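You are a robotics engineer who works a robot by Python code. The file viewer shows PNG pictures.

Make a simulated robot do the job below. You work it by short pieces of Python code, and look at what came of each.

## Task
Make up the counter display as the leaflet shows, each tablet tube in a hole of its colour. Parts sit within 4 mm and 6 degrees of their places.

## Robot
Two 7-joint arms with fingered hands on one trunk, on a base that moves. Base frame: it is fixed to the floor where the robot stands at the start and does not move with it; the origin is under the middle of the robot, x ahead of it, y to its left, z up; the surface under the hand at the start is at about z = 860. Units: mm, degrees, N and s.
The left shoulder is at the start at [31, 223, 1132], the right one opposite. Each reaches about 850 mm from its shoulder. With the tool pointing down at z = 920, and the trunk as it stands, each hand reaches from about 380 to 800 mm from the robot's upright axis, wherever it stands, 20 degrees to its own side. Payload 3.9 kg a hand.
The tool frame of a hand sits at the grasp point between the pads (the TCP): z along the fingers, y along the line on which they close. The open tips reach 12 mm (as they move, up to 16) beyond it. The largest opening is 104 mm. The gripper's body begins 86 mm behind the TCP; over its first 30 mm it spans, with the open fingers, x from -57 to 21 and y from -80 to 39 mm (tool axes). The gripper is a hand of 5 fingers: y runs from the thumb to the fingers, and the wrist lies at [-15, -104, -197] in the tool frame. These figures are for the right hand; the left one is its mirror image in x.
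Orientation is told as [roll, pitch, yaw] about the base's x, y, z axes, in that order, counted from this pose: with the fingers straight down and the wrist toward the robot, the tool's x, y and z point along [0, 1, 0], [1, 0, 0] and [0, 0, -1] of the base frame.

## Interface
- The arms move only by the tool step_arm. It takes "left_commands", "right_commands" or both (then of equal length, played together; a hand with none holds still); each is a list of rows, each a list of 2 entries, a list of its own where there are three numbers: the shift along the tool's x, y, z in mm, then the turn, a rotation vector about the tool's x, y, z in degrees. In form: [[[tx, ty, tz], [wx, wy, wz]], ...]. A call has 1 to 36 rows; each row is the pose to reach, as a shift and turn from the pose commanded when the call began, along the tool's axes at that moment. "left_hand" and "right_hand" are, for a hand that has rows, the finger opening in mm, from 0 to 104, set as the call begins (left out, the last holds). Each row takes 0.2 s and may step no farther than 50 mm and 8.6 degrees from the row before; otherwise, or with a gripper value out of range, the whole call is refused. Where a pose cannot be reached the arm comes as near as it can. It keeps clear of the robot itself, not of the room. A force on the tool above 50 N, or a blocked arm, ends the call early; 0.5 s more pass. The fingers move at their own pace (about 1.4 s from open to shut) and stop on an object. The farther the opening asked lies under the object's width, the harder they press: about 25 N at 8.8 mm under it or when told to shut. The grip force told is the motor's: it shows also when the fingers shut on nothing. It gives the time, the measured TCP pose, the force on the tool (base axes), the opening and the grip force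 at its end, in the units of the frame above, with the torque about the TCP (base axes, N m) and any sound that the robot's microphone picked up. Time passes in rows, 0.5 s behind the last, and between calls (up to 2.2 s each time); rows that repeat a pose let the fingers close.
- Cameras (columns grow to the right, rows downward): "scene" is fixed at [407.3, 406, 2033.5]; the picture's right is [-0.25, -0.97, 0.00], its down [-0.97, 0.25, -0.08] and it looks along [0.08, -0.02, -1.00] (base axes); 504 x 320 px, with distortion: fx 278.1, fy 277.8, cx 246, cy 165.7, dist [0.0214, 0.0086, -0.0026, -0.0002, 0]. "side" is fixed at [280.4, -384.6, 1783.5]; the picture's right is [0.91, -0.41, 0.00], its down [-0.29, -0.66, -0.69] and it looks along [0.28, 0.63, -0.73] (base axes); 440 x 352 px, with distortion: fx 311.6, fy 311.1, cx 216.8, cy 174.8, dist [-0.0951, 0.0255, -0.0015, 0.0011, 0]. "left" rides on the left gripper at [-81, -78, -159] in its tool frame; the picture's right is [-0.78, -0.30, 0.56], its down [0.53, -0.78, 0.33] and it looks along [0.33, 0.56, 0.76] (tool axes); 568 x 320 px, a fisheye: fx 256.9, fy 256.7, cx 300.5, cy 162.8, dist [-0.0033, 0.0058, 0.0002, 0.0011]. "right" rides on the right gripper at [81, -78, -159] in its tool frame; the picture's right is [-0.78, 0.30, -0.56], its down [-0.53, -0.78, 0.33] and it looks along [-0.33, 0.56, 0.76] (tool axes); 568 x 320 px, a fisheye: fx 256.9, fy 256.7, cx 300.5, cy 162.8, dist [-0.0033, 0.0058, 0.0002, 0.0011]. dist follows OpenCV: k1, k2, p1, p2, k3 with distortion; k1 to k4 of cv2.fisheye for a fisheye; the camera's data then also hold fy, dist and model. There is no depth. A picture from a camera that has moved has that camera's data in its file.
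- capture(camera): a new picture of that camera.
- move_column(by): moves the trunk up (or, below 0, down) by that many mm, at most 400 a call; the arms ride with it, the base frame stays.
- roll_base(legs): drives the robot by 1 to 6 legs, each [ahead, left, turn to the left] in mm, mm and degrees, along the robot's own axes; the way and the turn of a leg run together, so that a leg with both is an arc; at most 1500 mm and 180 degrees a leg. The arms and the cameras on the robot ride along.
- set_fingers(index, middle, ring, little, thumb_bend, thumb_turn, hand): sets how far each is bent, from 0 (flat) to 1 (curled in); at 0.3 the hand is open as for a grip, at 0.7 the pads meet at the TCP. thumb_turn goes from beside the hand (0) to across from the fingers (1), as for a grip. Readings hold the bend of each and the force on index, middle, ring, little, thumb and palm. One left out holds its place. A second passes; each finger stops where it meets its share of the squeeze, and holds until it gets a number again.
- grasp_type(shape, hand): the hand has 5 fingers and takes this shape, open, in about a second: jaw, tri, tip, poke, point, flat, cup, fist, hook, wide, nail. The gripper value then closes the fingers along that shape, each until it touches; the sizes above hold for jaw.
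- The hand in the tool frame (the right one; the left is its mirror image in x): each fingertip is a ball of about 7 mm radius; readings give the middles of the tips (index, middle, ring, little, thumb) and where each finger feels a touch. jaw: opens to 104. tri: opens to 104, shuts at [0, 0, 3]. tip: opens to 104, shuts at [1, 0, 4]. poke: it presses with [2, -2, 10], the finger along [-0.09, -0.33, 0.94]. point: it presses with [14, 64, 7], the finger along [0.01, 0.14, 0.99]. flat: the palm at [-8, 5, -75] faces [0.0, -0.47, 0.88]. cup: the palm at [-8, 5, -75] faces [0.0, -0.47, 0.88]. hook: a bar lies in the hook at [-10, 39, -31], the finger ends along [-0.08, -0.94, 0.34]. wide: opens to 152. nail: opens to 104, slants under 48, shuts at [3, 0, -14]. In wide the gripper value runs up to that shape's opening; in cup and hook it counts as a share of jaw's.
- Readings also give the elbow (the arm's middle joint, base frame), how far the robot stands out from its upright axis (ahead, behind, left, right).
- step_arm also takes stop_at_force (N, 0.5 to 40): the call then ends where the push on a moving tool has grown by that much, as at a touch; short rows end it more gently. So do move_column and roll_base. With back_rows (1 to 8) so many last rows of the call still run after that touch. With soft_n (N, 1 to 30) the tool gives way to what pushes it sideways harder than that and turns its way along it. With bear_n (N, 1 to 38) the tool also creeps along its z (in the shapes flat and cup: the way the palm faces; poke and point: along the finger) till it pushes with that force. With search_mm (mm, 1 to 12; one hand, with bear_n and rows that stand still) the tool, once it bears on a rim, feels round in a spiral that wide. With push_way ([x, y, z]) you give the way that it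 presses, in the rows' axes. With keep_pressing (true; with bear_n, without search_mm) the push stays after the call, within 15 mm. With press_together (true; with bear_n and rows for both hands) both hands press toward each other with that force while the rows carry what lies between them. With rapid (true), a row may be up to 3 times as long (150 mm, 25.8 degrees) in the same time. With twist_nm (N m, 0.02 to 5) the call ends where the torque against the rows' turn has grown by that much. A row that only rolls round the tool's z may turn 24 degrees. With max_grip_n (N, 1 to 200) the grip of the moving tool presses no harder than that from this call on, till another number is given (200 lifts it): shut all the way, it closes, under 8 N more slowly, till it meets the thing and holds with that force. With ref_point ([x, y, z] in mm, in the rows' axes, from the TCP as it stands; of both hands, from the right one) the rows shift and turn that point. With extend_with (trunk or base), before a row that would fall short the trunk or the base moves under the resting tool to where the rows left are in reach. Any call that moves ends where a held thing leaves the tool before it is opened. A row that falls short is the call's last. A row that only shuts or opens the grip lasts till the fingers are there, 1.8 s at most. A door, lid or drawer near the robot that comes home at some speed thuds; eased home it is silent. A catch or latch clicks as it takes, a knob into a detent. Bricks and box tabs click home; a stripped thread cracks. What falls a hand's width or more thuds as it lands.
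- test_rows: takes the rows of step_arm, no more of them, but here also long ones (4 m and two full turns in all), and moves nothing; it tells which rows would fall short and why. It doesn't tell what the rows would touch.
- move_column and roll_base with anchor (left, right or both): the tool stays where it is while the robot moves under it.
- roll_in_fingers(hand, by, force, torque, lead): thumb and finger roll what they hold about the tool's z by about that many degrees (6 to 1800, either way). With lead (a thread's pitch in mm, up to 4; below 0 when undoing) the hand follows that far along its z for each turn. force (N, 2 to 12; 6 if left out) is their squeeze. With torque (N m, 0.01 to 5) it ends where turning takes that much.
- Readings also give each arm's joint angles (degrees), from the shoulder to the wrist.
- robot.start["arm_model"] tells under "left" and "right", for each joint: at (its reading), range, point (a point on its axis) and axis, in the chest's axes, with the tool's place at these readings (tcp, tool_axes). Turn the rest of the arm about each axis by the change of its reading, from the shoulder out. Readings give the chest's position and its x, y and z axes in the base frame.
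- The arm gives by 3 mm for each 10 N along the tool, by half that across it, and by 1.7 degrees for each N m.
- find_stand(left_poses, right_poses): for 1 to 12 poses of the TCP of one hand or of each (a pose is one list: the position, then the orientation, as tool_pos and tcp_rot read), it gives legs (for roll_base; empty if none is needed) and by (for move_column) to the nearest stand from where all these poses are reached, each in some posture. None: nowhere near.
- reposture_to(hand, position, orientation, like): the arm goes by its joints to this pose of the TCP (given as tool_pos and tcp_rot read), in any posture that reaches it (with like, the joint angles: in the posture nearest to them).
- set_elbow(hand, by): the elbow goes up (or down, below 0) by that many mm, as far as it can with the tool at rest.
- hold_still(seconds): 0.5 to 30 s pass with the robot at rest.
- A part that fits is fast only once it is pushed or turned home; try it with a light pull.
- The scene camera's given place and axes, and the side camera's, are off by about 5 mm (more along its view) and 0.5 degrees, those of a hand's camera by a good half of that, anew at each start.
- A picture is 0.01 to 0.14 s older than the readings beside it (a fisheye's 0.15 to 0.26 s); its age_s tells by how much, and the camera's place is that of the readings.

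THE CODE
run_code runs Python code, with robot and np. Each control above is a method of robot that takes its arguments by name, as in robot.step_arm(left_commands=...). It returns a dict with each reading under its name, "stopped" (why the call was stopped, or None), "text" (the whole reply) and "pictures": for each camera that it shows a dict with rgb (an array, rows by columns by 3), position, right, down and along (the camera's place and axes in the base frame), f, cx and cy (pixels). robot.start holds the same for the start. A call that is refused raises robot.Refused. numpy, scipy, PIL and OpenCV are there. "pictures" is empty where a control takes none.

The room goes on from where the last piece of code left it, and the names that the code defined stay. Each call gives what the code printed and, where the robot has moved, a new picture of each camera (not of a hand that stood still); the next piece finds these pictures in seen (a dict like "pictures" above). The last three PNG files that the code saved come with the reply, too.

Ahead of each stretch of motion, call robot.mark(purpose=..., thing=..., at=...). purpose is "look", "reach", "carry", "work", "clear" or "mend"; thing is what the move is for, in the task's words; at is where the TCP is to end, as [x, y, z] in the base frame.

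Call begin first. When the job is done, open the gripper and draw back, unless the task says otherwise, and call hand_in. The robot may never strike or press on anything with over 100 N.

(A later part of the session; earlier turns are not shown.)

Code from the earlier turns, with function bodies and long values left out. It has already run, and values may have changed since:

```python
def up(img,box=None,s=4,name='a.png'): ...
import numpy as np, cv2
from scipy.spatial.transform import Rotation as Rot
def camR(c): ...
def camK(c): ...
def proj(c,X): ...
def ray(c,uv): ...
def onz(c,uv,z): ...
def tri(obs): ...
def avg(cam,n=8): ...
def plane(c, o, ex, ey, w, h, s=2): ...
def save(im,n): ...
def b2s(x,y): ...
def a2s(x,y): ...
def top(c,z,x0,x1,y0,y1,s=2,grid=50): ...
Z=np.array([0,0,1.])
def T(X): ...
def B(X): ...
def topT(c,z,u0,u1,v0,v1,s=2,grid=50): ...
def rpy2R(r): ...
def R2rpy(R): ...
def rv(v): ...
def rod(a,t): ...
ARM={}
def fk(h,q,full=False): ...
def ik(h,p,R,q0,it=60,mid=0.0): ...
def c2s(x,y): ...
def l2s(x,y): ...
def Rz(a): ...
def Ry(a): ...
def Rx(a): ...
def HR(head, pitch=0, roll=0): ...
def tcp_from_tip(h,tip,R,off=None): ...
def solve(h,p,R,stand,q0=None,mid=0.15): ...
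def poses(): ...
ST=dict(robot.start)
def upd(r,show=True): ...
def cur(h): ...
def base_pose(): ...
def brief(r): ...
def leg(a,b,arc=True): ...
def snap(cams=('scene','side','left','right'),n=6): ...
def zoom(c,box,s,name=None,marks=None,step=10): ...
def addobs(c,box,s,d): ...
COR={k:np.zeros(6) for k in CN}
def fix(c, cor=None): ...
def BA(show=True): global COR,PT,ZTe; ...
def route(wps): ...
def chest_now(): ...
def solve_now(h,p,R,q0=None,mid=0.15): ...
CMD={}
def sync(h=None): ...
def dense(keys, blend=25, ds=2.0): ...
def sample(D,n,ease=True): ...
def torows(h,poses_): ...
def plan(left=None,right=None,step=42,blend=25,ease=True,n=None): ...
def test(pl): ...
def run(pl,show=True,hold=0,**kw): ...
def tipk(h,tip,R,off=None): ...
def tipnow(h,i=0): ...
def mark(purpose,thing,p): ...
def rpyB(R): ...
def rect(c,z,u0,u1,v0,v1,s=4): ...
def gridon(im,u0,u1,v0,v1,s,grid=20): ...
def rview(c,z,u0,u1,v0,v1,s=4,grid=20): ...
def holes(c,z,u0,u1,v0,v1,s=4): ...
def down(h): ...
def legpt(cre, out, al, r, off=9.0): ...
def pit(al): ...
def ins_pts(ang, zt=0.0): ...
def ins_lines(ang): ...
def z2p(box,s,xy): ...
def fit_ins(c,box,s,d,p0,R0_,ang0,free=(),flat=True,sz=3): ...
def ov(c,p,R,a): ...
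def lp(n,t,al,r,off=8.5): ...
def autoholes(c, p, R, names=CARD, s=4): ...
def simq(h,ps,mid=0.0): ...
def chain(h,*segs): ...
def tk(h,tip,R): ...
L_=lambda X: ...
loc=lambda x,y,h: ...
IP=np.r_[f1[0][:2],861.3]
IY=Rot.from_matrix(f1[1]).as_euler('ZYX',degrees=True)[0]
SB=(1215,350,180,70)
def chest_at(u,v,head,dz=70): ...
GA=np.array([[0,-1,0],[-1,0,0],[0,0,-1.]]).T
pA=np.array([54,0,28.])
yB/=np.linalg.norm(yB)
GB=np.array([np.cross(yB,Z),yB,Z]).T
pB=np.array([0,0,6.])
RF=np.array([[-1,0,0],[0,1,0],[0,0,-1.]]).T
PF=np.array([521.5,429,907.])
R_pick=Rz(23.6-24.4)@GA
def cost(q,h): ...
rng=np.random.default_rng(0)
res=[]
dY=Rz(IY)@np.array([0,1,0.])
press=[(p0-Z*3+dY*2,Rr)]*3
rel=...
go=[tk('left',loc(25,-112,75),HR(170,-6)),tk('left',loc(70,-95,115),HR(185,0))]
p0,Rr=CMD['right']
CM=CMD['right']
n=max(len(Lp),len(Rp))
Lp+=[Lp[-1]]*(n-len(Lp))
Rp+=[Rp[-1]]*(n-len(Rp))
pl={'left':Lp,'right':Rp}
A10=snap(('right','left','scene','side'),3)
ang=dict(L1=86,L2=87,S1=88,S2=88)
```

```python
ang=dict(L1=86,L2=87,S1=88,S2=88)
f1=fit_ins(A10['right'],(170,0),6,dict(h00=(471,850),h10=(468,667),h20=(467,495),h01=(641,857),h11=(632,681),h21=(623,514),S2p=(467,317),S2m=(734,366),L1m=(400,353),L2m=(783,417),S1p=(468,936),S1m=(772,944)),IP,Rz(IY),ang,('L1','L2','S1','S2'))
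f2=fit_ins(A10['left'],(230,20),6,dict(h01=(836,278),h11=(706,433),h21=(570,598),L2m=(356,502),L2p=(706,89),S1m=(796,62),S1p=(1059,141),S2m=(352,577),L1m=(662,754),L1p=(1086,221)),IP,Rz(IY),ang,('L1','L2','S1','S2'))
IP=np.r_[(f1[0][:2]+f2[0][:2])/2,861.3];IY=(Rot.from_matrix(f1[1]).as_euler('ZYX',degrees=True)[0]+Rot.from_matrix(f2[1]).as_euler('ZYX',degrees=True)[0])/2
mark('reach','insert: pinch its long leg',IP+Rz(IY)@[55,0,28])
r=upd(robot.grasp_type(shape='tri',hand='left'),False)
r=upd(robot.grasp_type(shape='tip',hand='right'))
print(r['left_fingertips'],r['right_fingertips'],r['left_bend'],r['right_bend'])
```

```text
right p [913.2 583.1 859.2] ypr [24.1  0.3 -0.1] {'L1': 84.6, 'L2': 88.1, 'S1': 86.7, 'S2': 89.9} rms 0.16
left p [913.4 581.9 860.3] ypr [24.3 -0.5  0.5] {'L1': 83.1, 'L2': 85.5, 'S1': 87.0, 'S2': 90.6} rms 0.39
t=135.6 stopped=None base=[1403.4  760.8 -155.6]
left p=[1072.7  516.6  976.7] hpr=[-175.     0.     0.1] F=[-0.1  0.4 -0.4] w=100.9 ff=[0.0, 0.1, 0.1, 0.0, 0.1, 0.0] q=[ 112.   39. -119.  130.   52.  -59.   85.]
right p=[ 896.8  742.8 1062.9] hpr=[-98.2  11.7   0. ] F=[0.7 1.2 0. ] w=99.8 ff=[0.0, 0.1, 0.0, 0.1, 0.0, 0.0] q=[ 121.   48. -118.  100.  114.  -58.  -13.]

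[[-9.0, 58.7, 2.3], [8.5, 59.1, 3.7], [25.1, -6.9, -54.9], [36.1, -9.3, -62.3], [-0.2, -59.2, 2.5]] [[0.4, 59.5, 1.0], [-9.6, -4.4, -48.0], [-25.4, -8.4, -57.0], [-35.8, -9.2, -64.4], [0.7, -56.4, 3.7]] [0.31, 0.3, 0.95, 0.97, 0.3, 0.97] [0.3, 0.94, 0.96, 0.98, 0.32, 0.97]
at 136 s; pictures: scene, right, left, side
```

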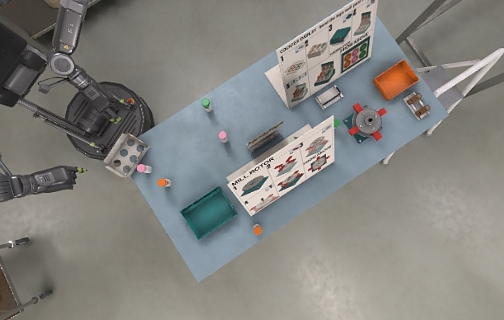

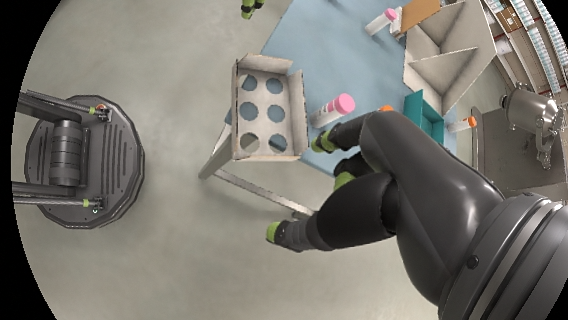

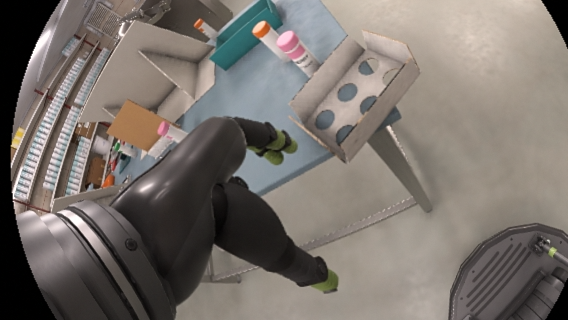

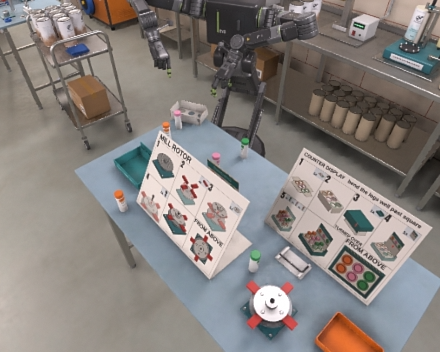

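```python
sync()
RA=HR(180+IY,-5);pg=IP+Rz(IY)@np.array([56.5,0,34]);print(pg)
pl=plan(left=[(pg+[8,-10,62],RA),(pg-RA[:,2]*40,RA),(pg,RA)],step=26,blend=18)
test(pl)
mark('reach','insert: pinch its long leg',pg)
r=run(pl,left_hand=34)
print(r['left_fingertips'])
A11=snap(('left','right'),2)
zoom(A11['left'],(200,20,460,260),5,'a.png')
zoom(A11['right'],(170,0,390,180),6,'b.png')
```

```text
[964.84396465 605.63774713 895.3       ]
10 rows: every row is in reach
left fingertips at the last pose, as now bent (base frame): [[665.0, 855.0, 899.0], [677.0, 841.0, 897.0], [740.0, 878.0, 951.0], [749.0, 872.0, 957.0], [757.0, 929.0, 889.0]]
t=138.8 stopped=None base=[1403.4  760.8 -155.6]
left p=[963.5 606.7 896.4] hpr=[-155.7   -4.8    0.1] F=[ 0.2  0.3 -0.4] w=35.5 ff=[0.1, 0.0, 0.1, 0.0, 0.0, 0.1] q=[  95.    8. -116.  102.   44.  -73.  111.]
right p=[ 897.3  743.9 1062.9] hpr=[-98.2  11.7   0.1] F=[-0.3 -0.1  0.3] w=90.3 ff=[0.1, 0.0, 0.0, 0.0, 0.0, 0.1] q=[ 121.   47. -118.  100.  114.  -57.  -13.]
left joints allow a turn about the tool's z of: [70.0, -90.0]
[[-8.9, 23.3, 4.2], [9.2, 24.7, 3.2], [24.7, -6.9, -54.4], [37.3, -8.2, -61.9], [-0.3, -24.9, 3.3]]
at 139 s; pictures: scene, right, left, side, a.png, b.png
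```

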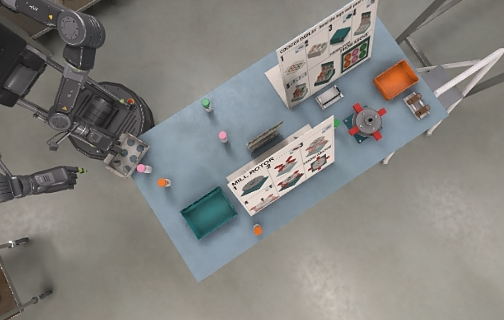

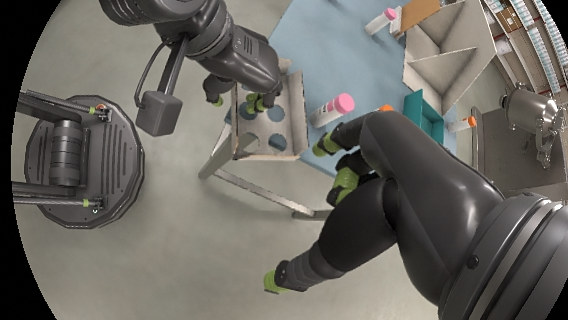

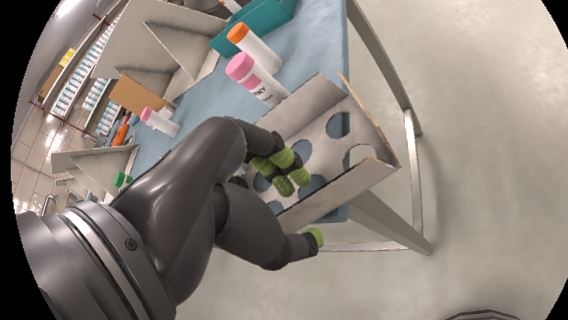

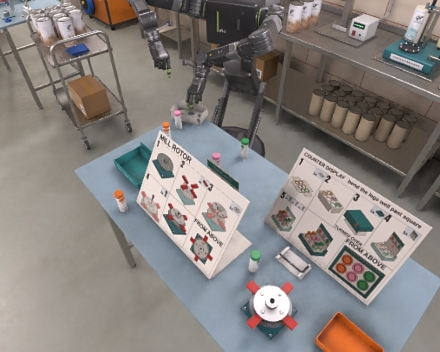

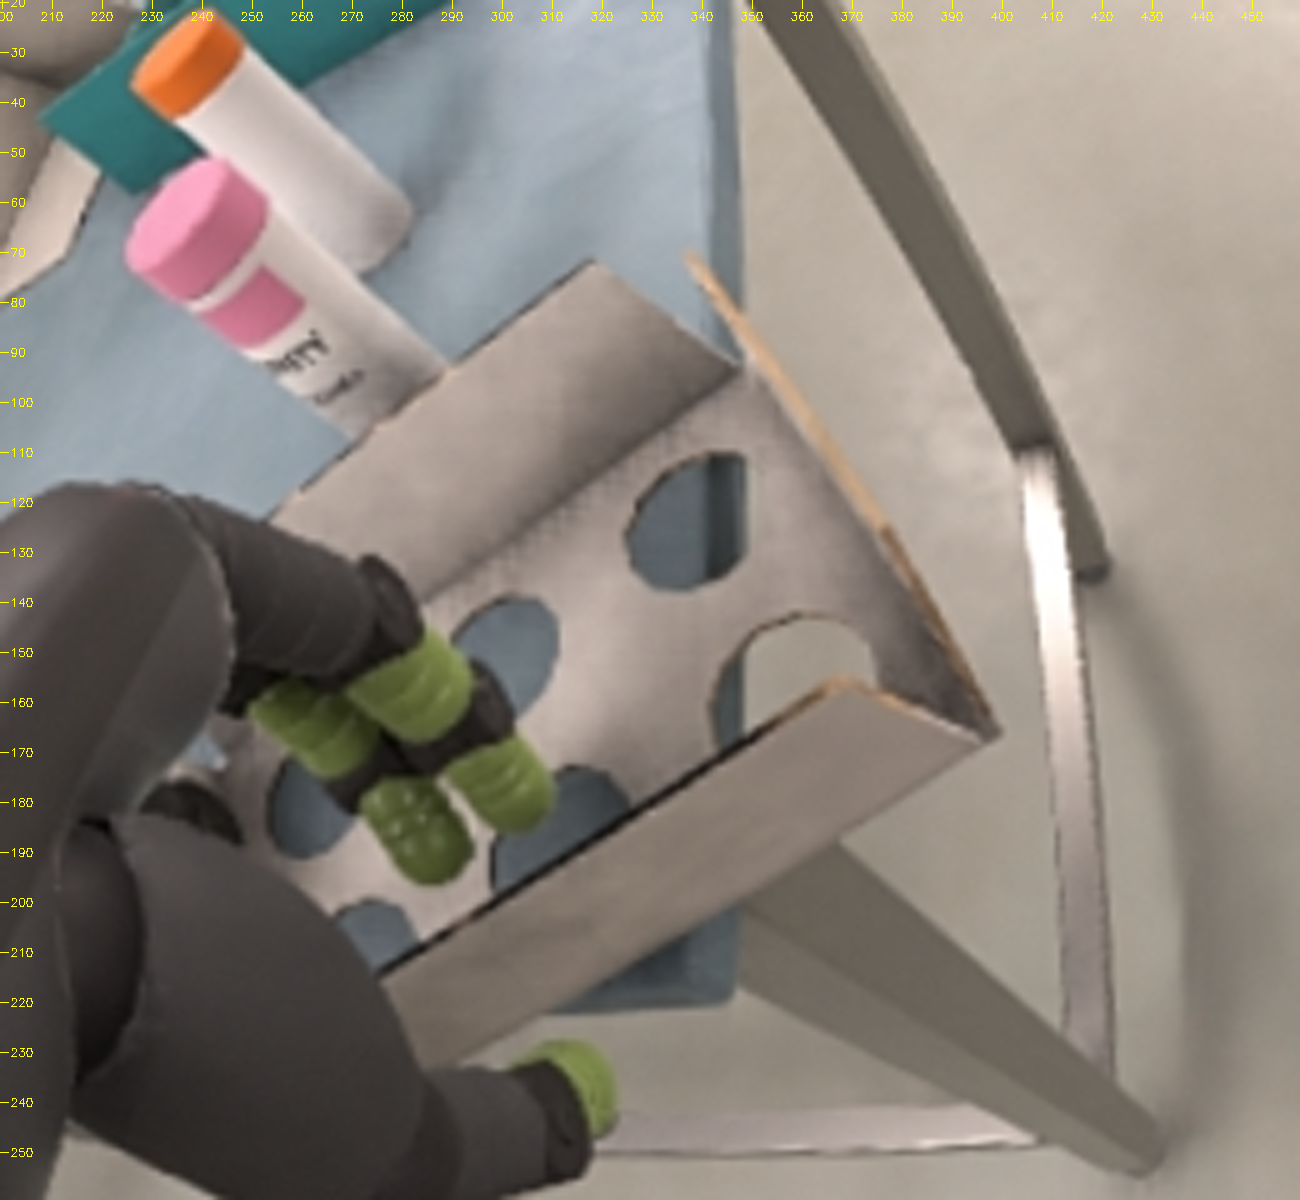

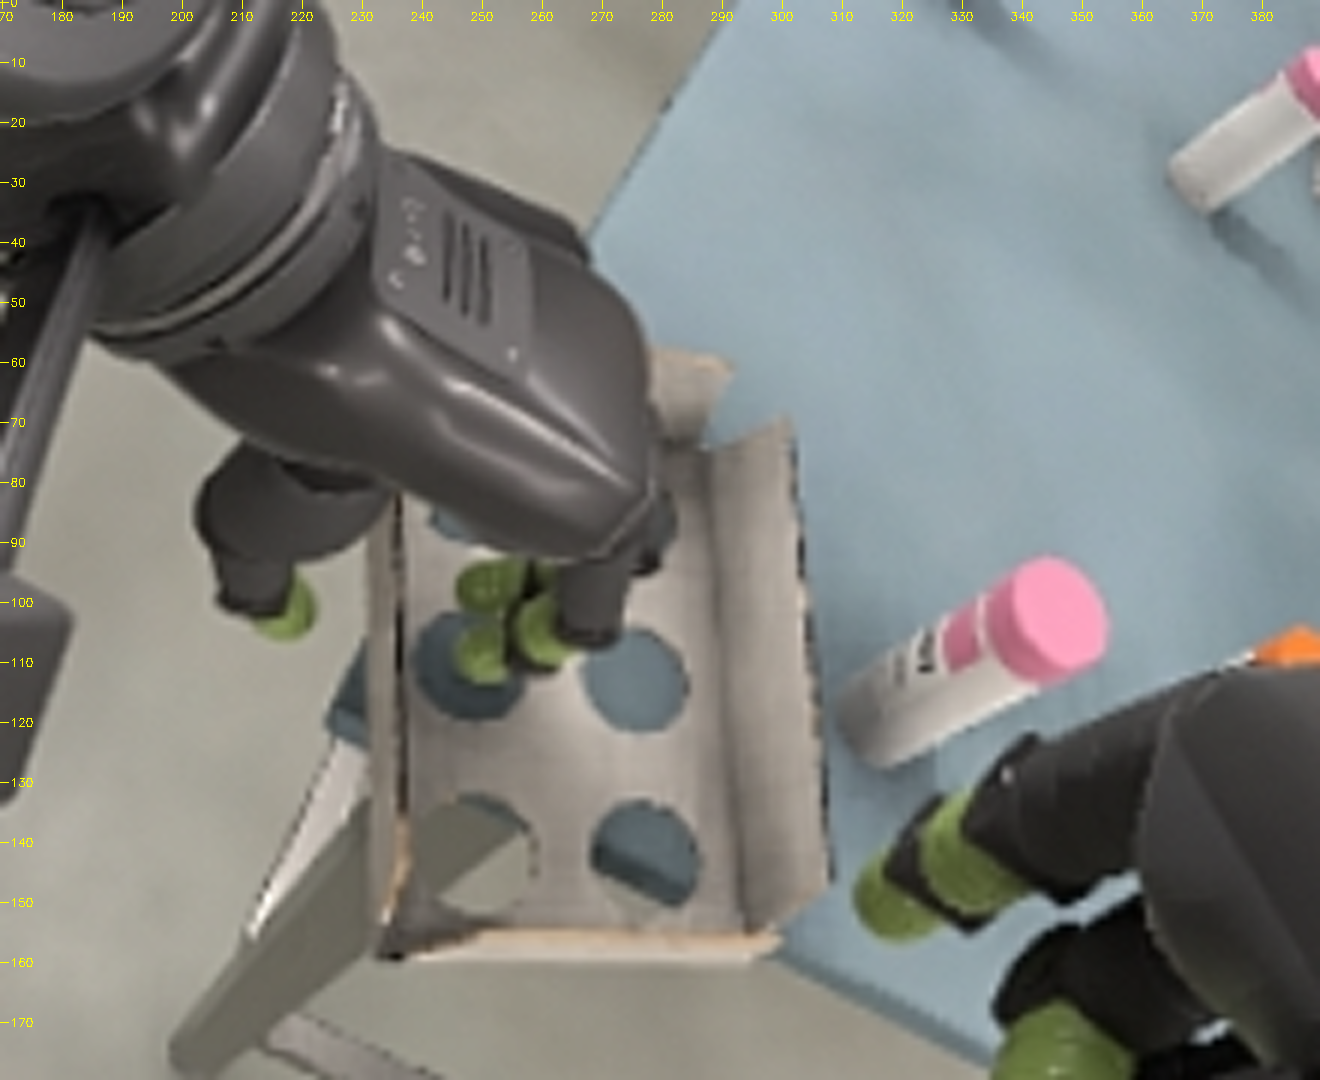

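```python
mark('reach','insert: pinch its long leg',CMD['left'][0])
r=run({'left':[CMD['left']]},left_hand=0,max_grip_n=12)
print(r['left_fingertips'],r['left_finger_force'],r.get('left_touch'))
p0,Rr=CMD['left']
if sum(r['left_finger forces'])>6:
    pl=plan(left=[(p0+[0,0,40],Rr),(p0+[-10,-25,135],HR(200,-10))],step=22,blend=15)
    mark('carry','insert',pl['left'][-1][0])
    r=run(pl)
A11=snap(('left','right'),2)
zoom(A11['left'],(200,20,460,280),4.5,'a.png')
zoom(A11['right'],(130,0,390,200),5,'b.png')
```

```text
t=141.2 stopped=None base=[1403.4  760.8 -155.6]
left p=[963.5 606.5 896.3] hpr=[-155.7   -4.8    0.1] F=[-0.3 -0.1  0. ] w=0.4 ff=[3.8, 4.4, 0.1, 0.0, 8.3, 0.1] q=[  95.    8. -116.  102.   44.  -73.  111.]
right p=[ 897.2  743.9 1062.8] hpr=[-98.2  11.7   0.1] F=[-0.2 -1.   0.8] w=90.3 ff=[0.1, 0.0, 0.0, 0.1, 0.1, 0.0] q=[ 121.   47. -118.  100.  114.  -57.  -13.]
left_mean force: [0.07, -0.01, 0.32]
left_touch: [[-8.2, 1.1, 4.1], [8.8, 0.3, 3.8], -, -, [0.1, -2.5, 1.6]]
right_mean force: [-0.14, -0.19, 0.09]
left joints allow a turn about the tool's z of: [70.0, -90.0]
[[-7.8, 5.7, 3.4], [9.2, 5.1, 3.1], [24.8, -7.1, -58.0], [36.1, -8.8, -64.3], [-0.1, -7.4, 2.4]] 12.0 [[-8.2, 1.1, 4.1], [8.8, 0.3, 3.8], None, None, [0.1, -2.5, 1.6]]
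t=143.6 stopped=None base=[1403.4  760.8 -155.6]
left p=[ 956.   581.6 1031.5] hpr=[-159.8   -9.5    0.1] F=[-0.3 -0.1 -0.5] w=0.1 ff=[5.1, 4.9, 0.0, 0.0, 10.0, 0.1] q=[ 109.   16. -108.  110.   54.  -74.  100.]
right p=[ 897.1  743.9 1062.7] hpr=[-98.2  11.7   0.1] F=[-0.1 -0.3  0.3] w=90.3 ff=[0.1, 0.0, 0.0, 0.0, 0.0, 0.0] q=[ 121.   48. -118.  100.  114.  -58.  -13.]
left_touch: [[-7.7, 1.2, 2.8], [7.6, -0.3, 1.7], -, -, [-1.2, -1.2, 2.4]]
left joints allow a turn about the tool's z of: [60.0, -100.0]
at 144 s; pictures: scene, left, side, a.png, b.png
```

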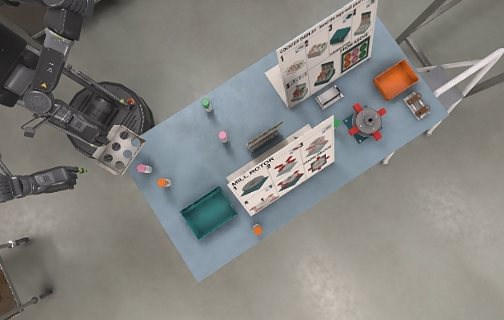

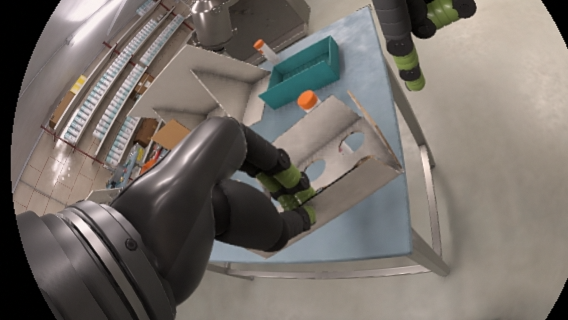

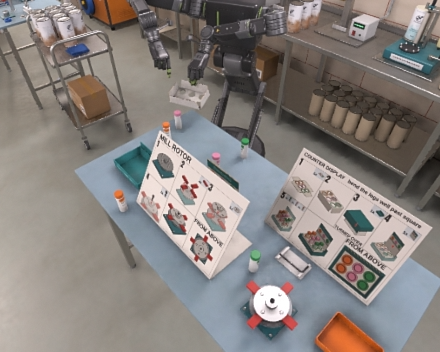

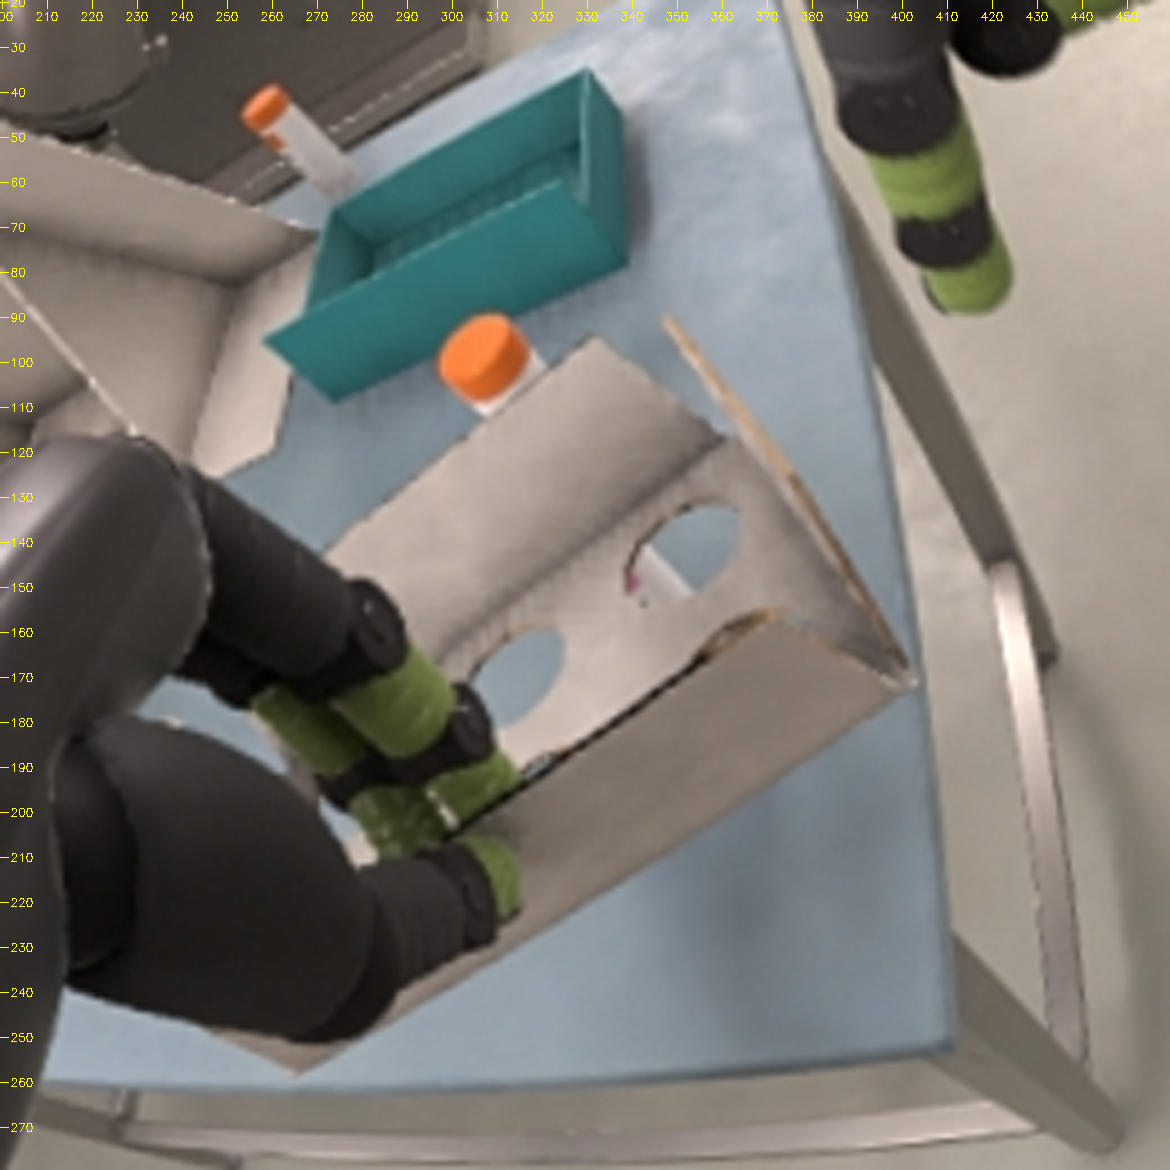

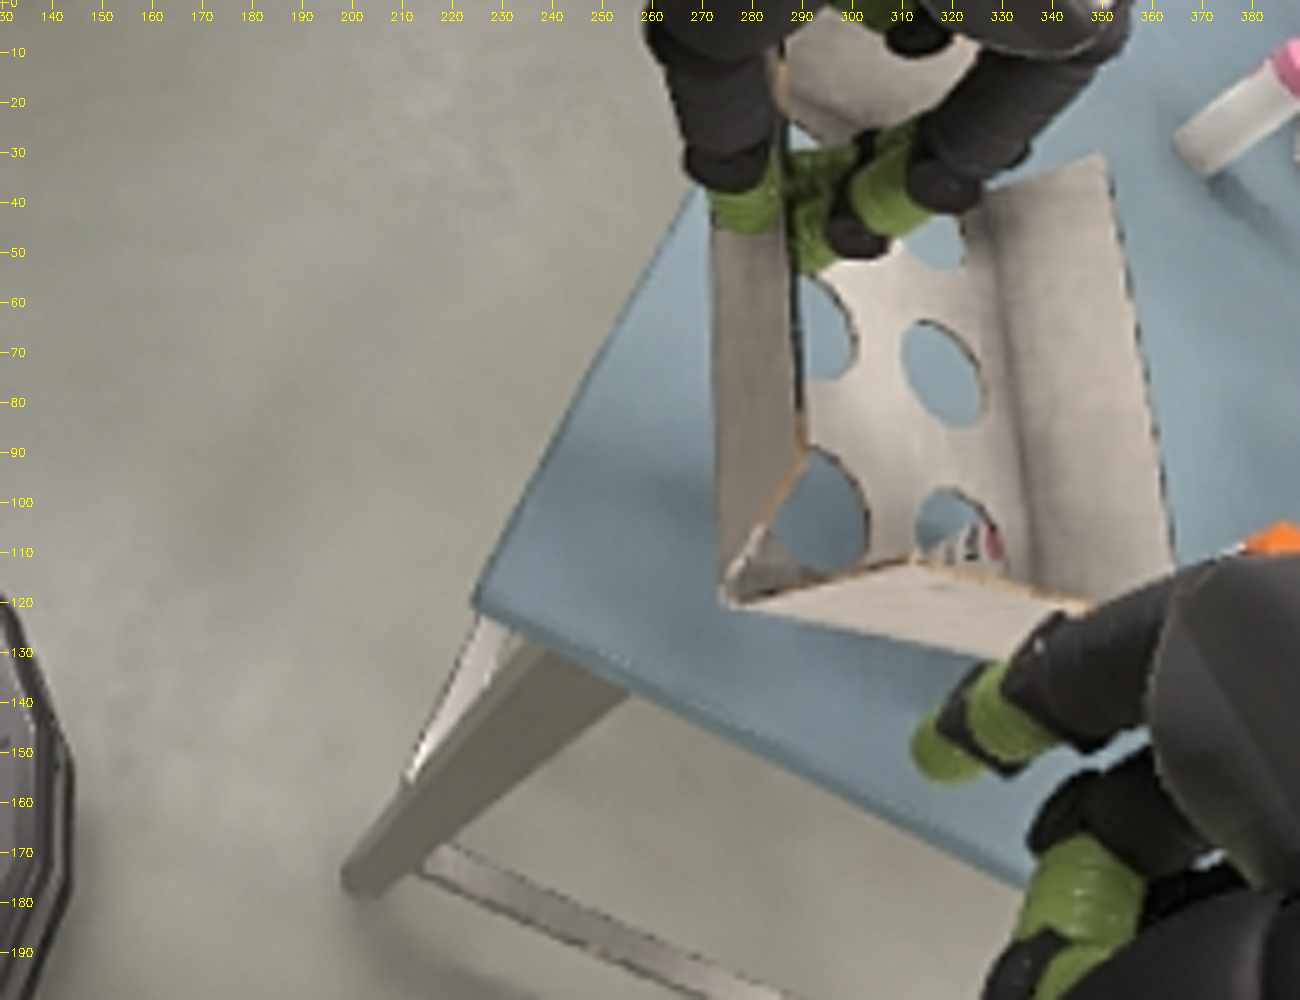

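```python
import inspect
np.set_printoptions(precision=2,suppress=True,linewidth=160)
print(GA,pA,GB,pB,RF,PF,SB,ang)
print(ST.keys())
print({k:v for k,v in ST.items() if k not in('pictures','text')})
print(COR)
```

```text
[[ 0. -1.  0.]
 [-1.  0.  0.]
 [ 0.  0. -1.]] [54.  0. 28.] [[-0.91  0.42  0.  ]
 [-0.42 -0.91  0.  ]
 [ 0.    0.    1.  ]] [0. 0. 6.] [[-1.  0.  0.]
 [ 0.  1.  0.]
 [ 0.  0. -1.]] [521.5 429.  907. ] (1215, 350, 180, 70) {'L1': 86, 'L2': 87, 'S1': 88, 'S2': 88}
dict_keys(['stopped', 'text', 'time', 'left_tool_pos', 'left_tcp_rot', 'left_wrist_force', 'left_ft_torque', 'left_width', 'left_finger_force', 'left_shape', 'left_bend', 'left_finger forces', 'left_fingertips', 'left_joint angles', 'left_elbow', 'right_tool_pos', 'right_tcp_rot', 'right_wrist_force', 'right_ft_torque', 'right_width', 'right_finger_force', 'right_shape', 'right_bend', 'right_finger forces', 'right_fingertips', 'right_joint angles', 'right_elbow', 'trunk travel left (down, up)', 'robot x, y, heading', 'stands out', 'chest position', 'chest axes', 'pictures', 'arm_model', 'left_mean force', 'right_mean force', 'left hand out of reach, approached as far as the arm can', "left joints allow a turn about the tool's z of", "right joints allow a turn about the tool's z of", 'left_touch', 'stopped in row 13 (left hand)', 'left_still pressing with', 'right_touch'])
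{'stopped': None, 'time': 143.6, 'left_tool_pos': [713.8, 861.8, 1031.5], 'left_tcp_rot': [0.1, -9.5, -140.7], 'left_wrist_force': [-0.3, -0.2, -0.5], 'left_ft_torque': [-0.04, 0.05, 0.01], 'left_width': 0.1, 'left_finger_force': 12.0, 'left_shape': 'tri', 'left_bend': [0.7, 0.71, 1.0, 1.0, 0.7, 1.0], 'left_finger forces': [5.1, 4.9, 0.0, 0.0, 10.0, 0.1], 'left_fingertips': [[-7.8, 5.7, 3.4], [8.0, 4.9, 3.0], [24.9, -4.7, -65.2], [36.9, -5.8, -69.6], [-0.8, -6.6, 0.8]], 'left_joint angles': [108.9, 16.2, -108.3, 109.8, 53.5, -74.2, 99.6], 'left_elbow': [1049.0, 742.7, 1297.2], 'right_tool_pos': [605.2, 996.0, 1062.7], 'right_tcp_rot': [0.1, 11.7, -79.2], 'right_wrist_force': [0.0, -0.3, 0.3], 'right_ft_torque': [-0.01, -0.02, 0.01], 'right_width': 90.3, 'right_finger_force': 0.0, 'right_shape': 'tip', 'right_bend': [0.32, 0.93, 0.95, 0.96, 0.35, 0.97], 'right_finger forces': [0.1, 0.0, 0.0, 0.0, 0.0, 0.0], 'right_fingertips': [[0.1, 58.1, 2.2], [-9.5, -3.9, -48.1], [-25.0, -7.4, -56.0], [-37.5, -8.2, -62.0], [-0.2, -59.0, 1.5]], 'right_joint angles': [120.8, 47.5, -117.7, 99.6, 114.3, -57.5, -13.4], 'right_elbow': [601.2, 1352.4, 1312.8], 'trunk travel left (down, up)': [-318.0, 73.0], 'robot x, y, heading': [1078.2, 1177.2, -136.5], 'stands out': [543.0, 355.0, 359.0, 532.0], 'chest position': [1091.5, 1196.0, 1205.1], 'chest axes': [[-0.725, -0.6884, -0.0215], [0.6885, -0.7252, 0.0011], [-0.0164, -0.014, 0.9998]], 'arm_model': {'left': {'at': [75.55, 67.78, -18.29, 98.71, 73.64, -109.88, 15.83], 'range': [[-66.0, 170.0], [-23.0, 147.0], [-147.0, 147.0], [2.0, 144.0], [-164.0, 164.0], [-115.0, 115.0], [-172.0, 172.0]], 'point': [[39.6, 151.1, 0.9], [39.6, 220.6, 1.1], [75.5, 311.6, -8.0], [169.9, 521.5, -12.2], [222.9, 514.4, 70.9], [316.8, 461.1, 245.9], [353.0, 461.2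, 204.5]], 'axis': [[0.0002, -1.0, -0.0022], [0.2493, -0.0021, 0.9684], [-0.3661, -0.926, 0.0923], [0.773, -0.3579, -0.5238], [-0.4566, 0.2593, -0.851], [-0.2048, -0.9615, -0.1831], [-0.6589, -0.0028, 0.7522]], 'slides': [False, False, False, False, False, False, False], 'tcp': [435.4, 446.8, 56.8], 'tool_axes': [[-0.0004, 1.0, 0.0035], [0.9973, 0.0001, 0.0736], [0.0736, 0.0035, -0.9973]]}, 'right': {'at': [151.75, 10.68, -88.88, 107.43, -69.26, 88.58, -83.25], 'range': [[-66.0, 170.0], [-23.0, 147.0], [-147.0, 147.0], [2.0, 144.0], [-164.0, 164.0], [-115.0, 115.0], [-172.0, 172.0]], 'point': [[39.6, -156.0, 0.3], [39.6, -225.5, 0.1], [85.3, -243.9, 85.2], [193.3, -267.2, 287.1], [195.6, -168.7, 295.7], [180.8, 35.5, 276.7], [217.0, 35.6, 235.3]], 'axis': [[0.0002, -1.0, -0.0022], [0.881, 0.0012, -0.4731], [0.4649, -0.1871, 0.8654], [-0.8826, -0.0204, 0.4698], [-0.0722, 0.9931, -0.0926], [-0.7471, -0.1154, -0.6547], [0.6588, 0.0027, -0.7523]], 'slides': [False, False, False, False, False, False, False], 'tcp': [299.4, 51.1, 87.7], 'tool_axes': [[-0.0002, 1.0, 0.0034], [0.9973, -0.0001, 0.0734], [0.0734, 0.0034, -0.9973]]}}, 'left_mean force': [0.07, -0.01, 0.32], 'right_mean force': [-0.14, -0.19, 0.09], 'left hand out of reach, approached as far as the arm can': 'row 14 (row 14: joint 4 at its end (1 is at the shoulder); short by 3.0 mm and 0.0 degrees)', "left joints allow a turn about the tool's z of": [60.0, -100.0], "right joints allow a turn about the tool's z of": [190.0, -130.0], 'left_touch': [[-7.7, 1.2, 2.8], [7.6, -0.3, 1.7], None, None, [-1.2, -1.2, 2.4]], 'stopped in row 13 (left hand)': "the force on the tool changed by as much as was asked; the commanded pose now lies on the row's line, as far along as the tool got", 'left_still pressing with': 12, 'right_touch':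 [[15.3, 69.5, 3.5], None, None, None, None]}
{'scene': array([-1.51, -1.15, -1.49, -0.03,  0.02, -0.25]), 'side': array([ 1.6 , -6.41,  0.89,  0.05,  0.22, -0.24]), 'left': array([ 1.81,  2.76, -3.64,  0.  , -0.11,  0.06]), 'right': array([-0.36,  4.51, -1.59, -0.11,  0.29,  0.04])}
at 144 s; pictures: none, as the robot has not moved
```

```python
C=snap(['scene','side','left','right'],4)
up(C['scene'],None,3,'a.png');up(C['side'],None,3,'b.png')
save(np.vstack([cv2.resize(C['left']['rgb'],None,fx=2,fy=2,interpolation=cv2.INTER_CUBIC),cv2.resize(C['right']['rgb'],None,fx=2,fy=2,interpolation=cv2.INTER_CUBIC)]),'c.png')
```

```text
at 146 s; pictures: a.png, b.png, c.png
```

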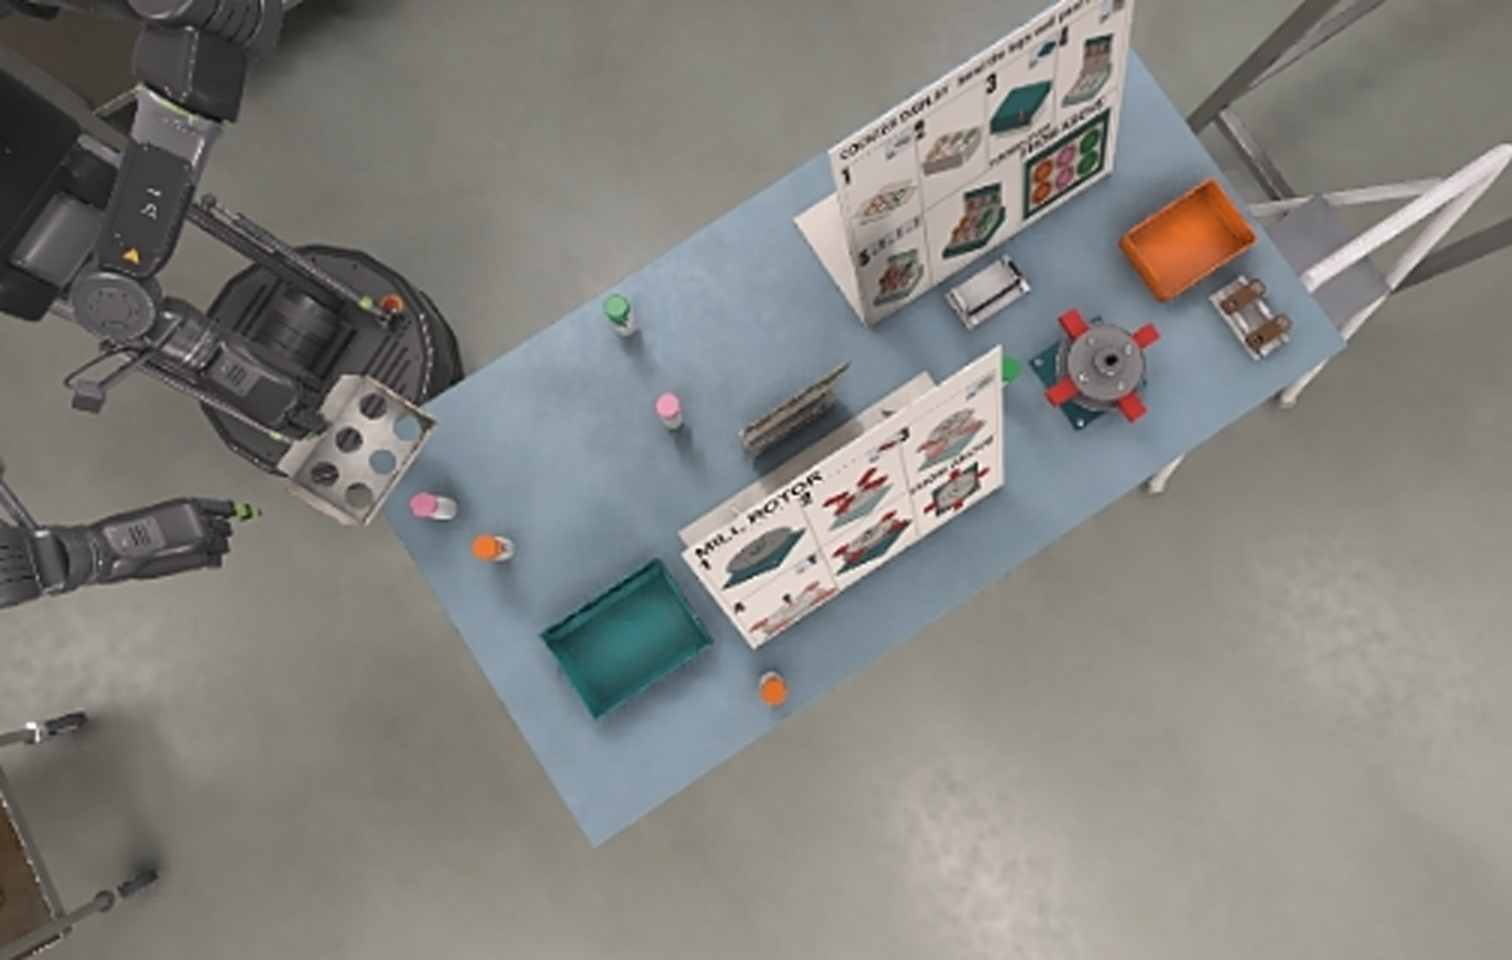

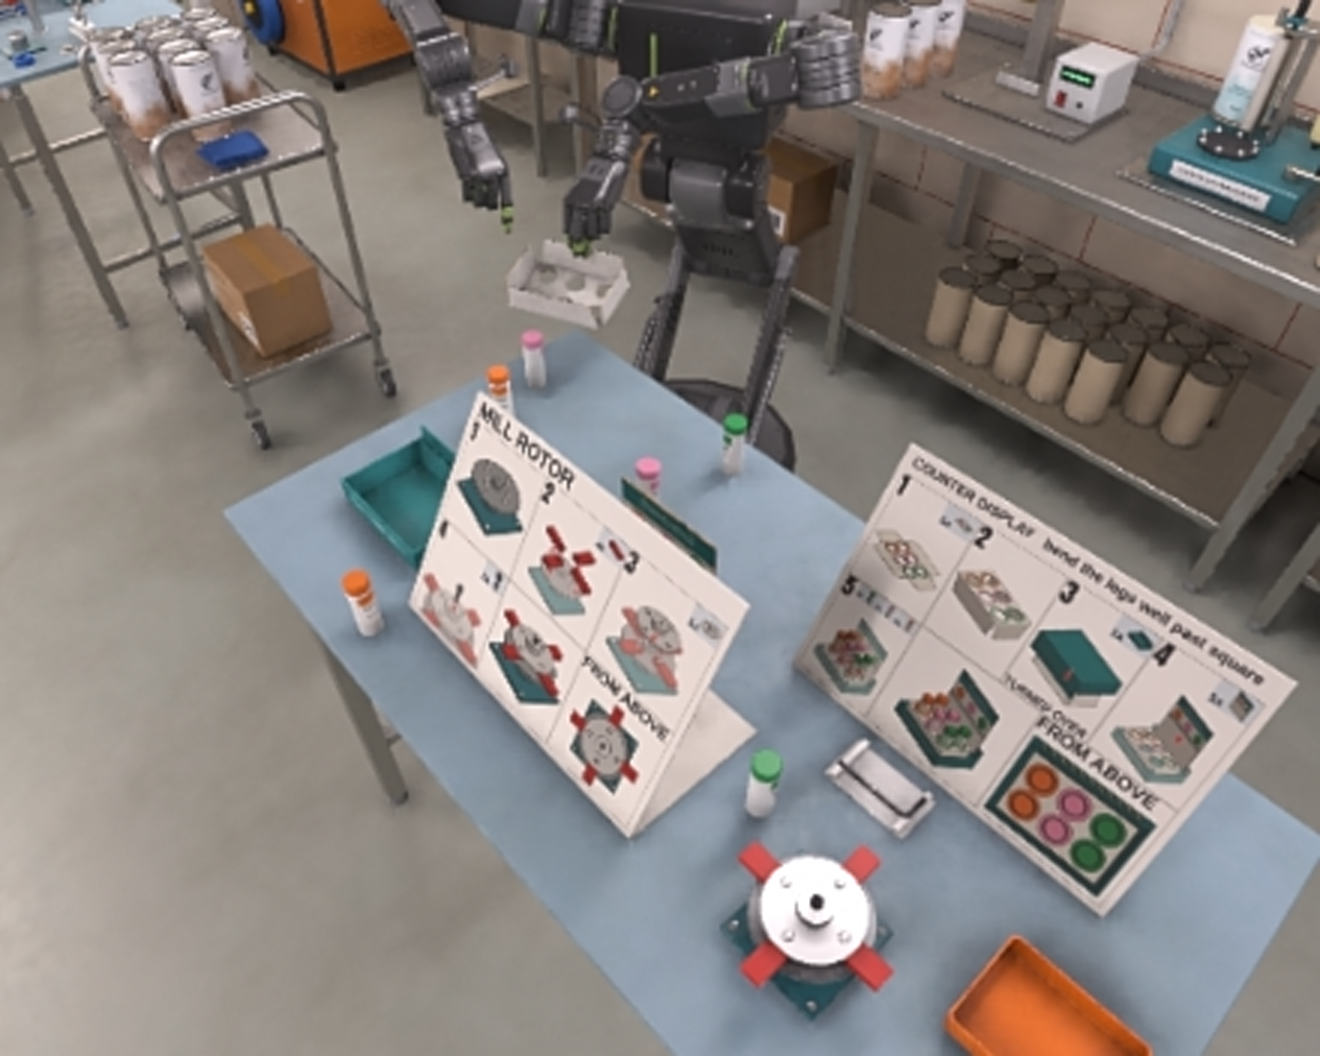

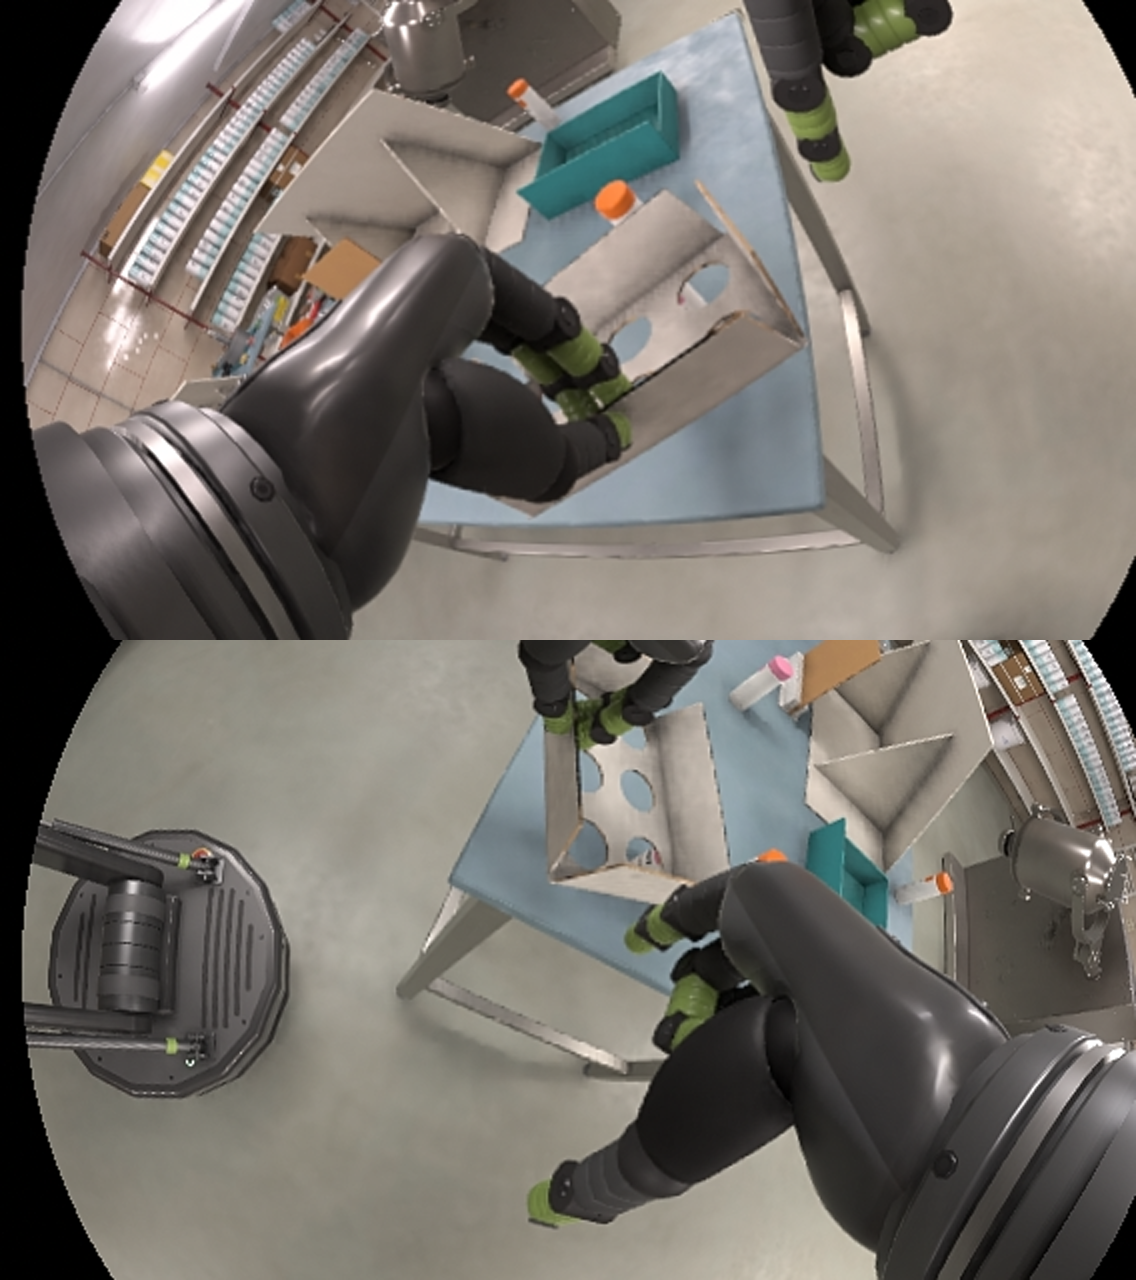

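```python
A12=C
pL,RL=cur('left')
Ri0=RL@GA.T; p0=pL-Ri0@np.array([56.5,0,34])
ang={'L1':86,'L2':87,'S1':88,'S2':88}
zoom(C['right'],(255,0,385,150),7,'a.png',ov(C['right'],p0,Ri0,ang))
zoom(C['scene'],(85,115,155,185),12,'b.png',ov(C['scene'],p0,Ri0,ang))
zoom(C['left'],(230,70,420,270),5,'c.png',ov(C['left'],p0,Ri0,ang))
P=ins_pts(ang)
for k,box,s in(('right',(255,0,385,150),7),('scene',(85,115,155,185),12),('left',(230,70,420,270),5)):
    print(k,{n:tuple(((proj(fix(C[k]),p0+Ri0@P[n])[0]-box[:2]+.5)*s).round().astype(int).tolist()) for n in P if not n.endswith('b')})
```

```text
right {'h00': (337, 693), 'h01': (602, 733), 'h10': (333, 427), 'h11': (583, 476), 'h20': (330, 204), 'h21': (563, 258), 'L1p': (228, 632), 'L1m': (240, -51), 'L2p': (911, 748), 'L2m': (804, 109), 'S1p': (345, 753), 'S1m': (842, 827), 'S2p': (330, -86), 'S2m': (724, 29), 'cpp': (164, 844), 'cpm': (187, 67), 'cmp': (755, 912), 'cmm': (674, 186)}
scene {'h00': (267, 521), 'h01': (377, 609), 'h10': (372, 386), 'h11': (483, 473), 'h20': (477, 252), 'h21': (588, 337), 'L1p': (65, 472), 'L1m': (348, 112), 'L2p': (327, 683), 'L2m': (614, 313), 'S1p': (69, 544), 'S1m': (257, 696), 'S2p': (419, 99), 'S2m': (609, 243), 'cpp': (144, 546), 'cpm': (470, 129), 'cmp': (383, 739), 'cmm': (713, 312)}
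left {'h00': (641, 418), 'h01': (538, 233), 'h10': (407, 570), 'h11': (333, 379), 'h20': (203, 699), 'h21': (152, 511), 'L1p': (707, 412), 'L1m': (16, 843), 'L2p': (429, -33), 'L2m': (-60, 371), 'S1p': (748, 261), 'S1m': (528, -42), 'S2p': (-53, 795), 'S2m': (-98, 464), 'cpp': (860, 453), 'cpm': (133, 882), 'cmp': (598, 64), 'cmm': (44, 481)}
at 146 s; pictures: a.png, b.png, c.png
```

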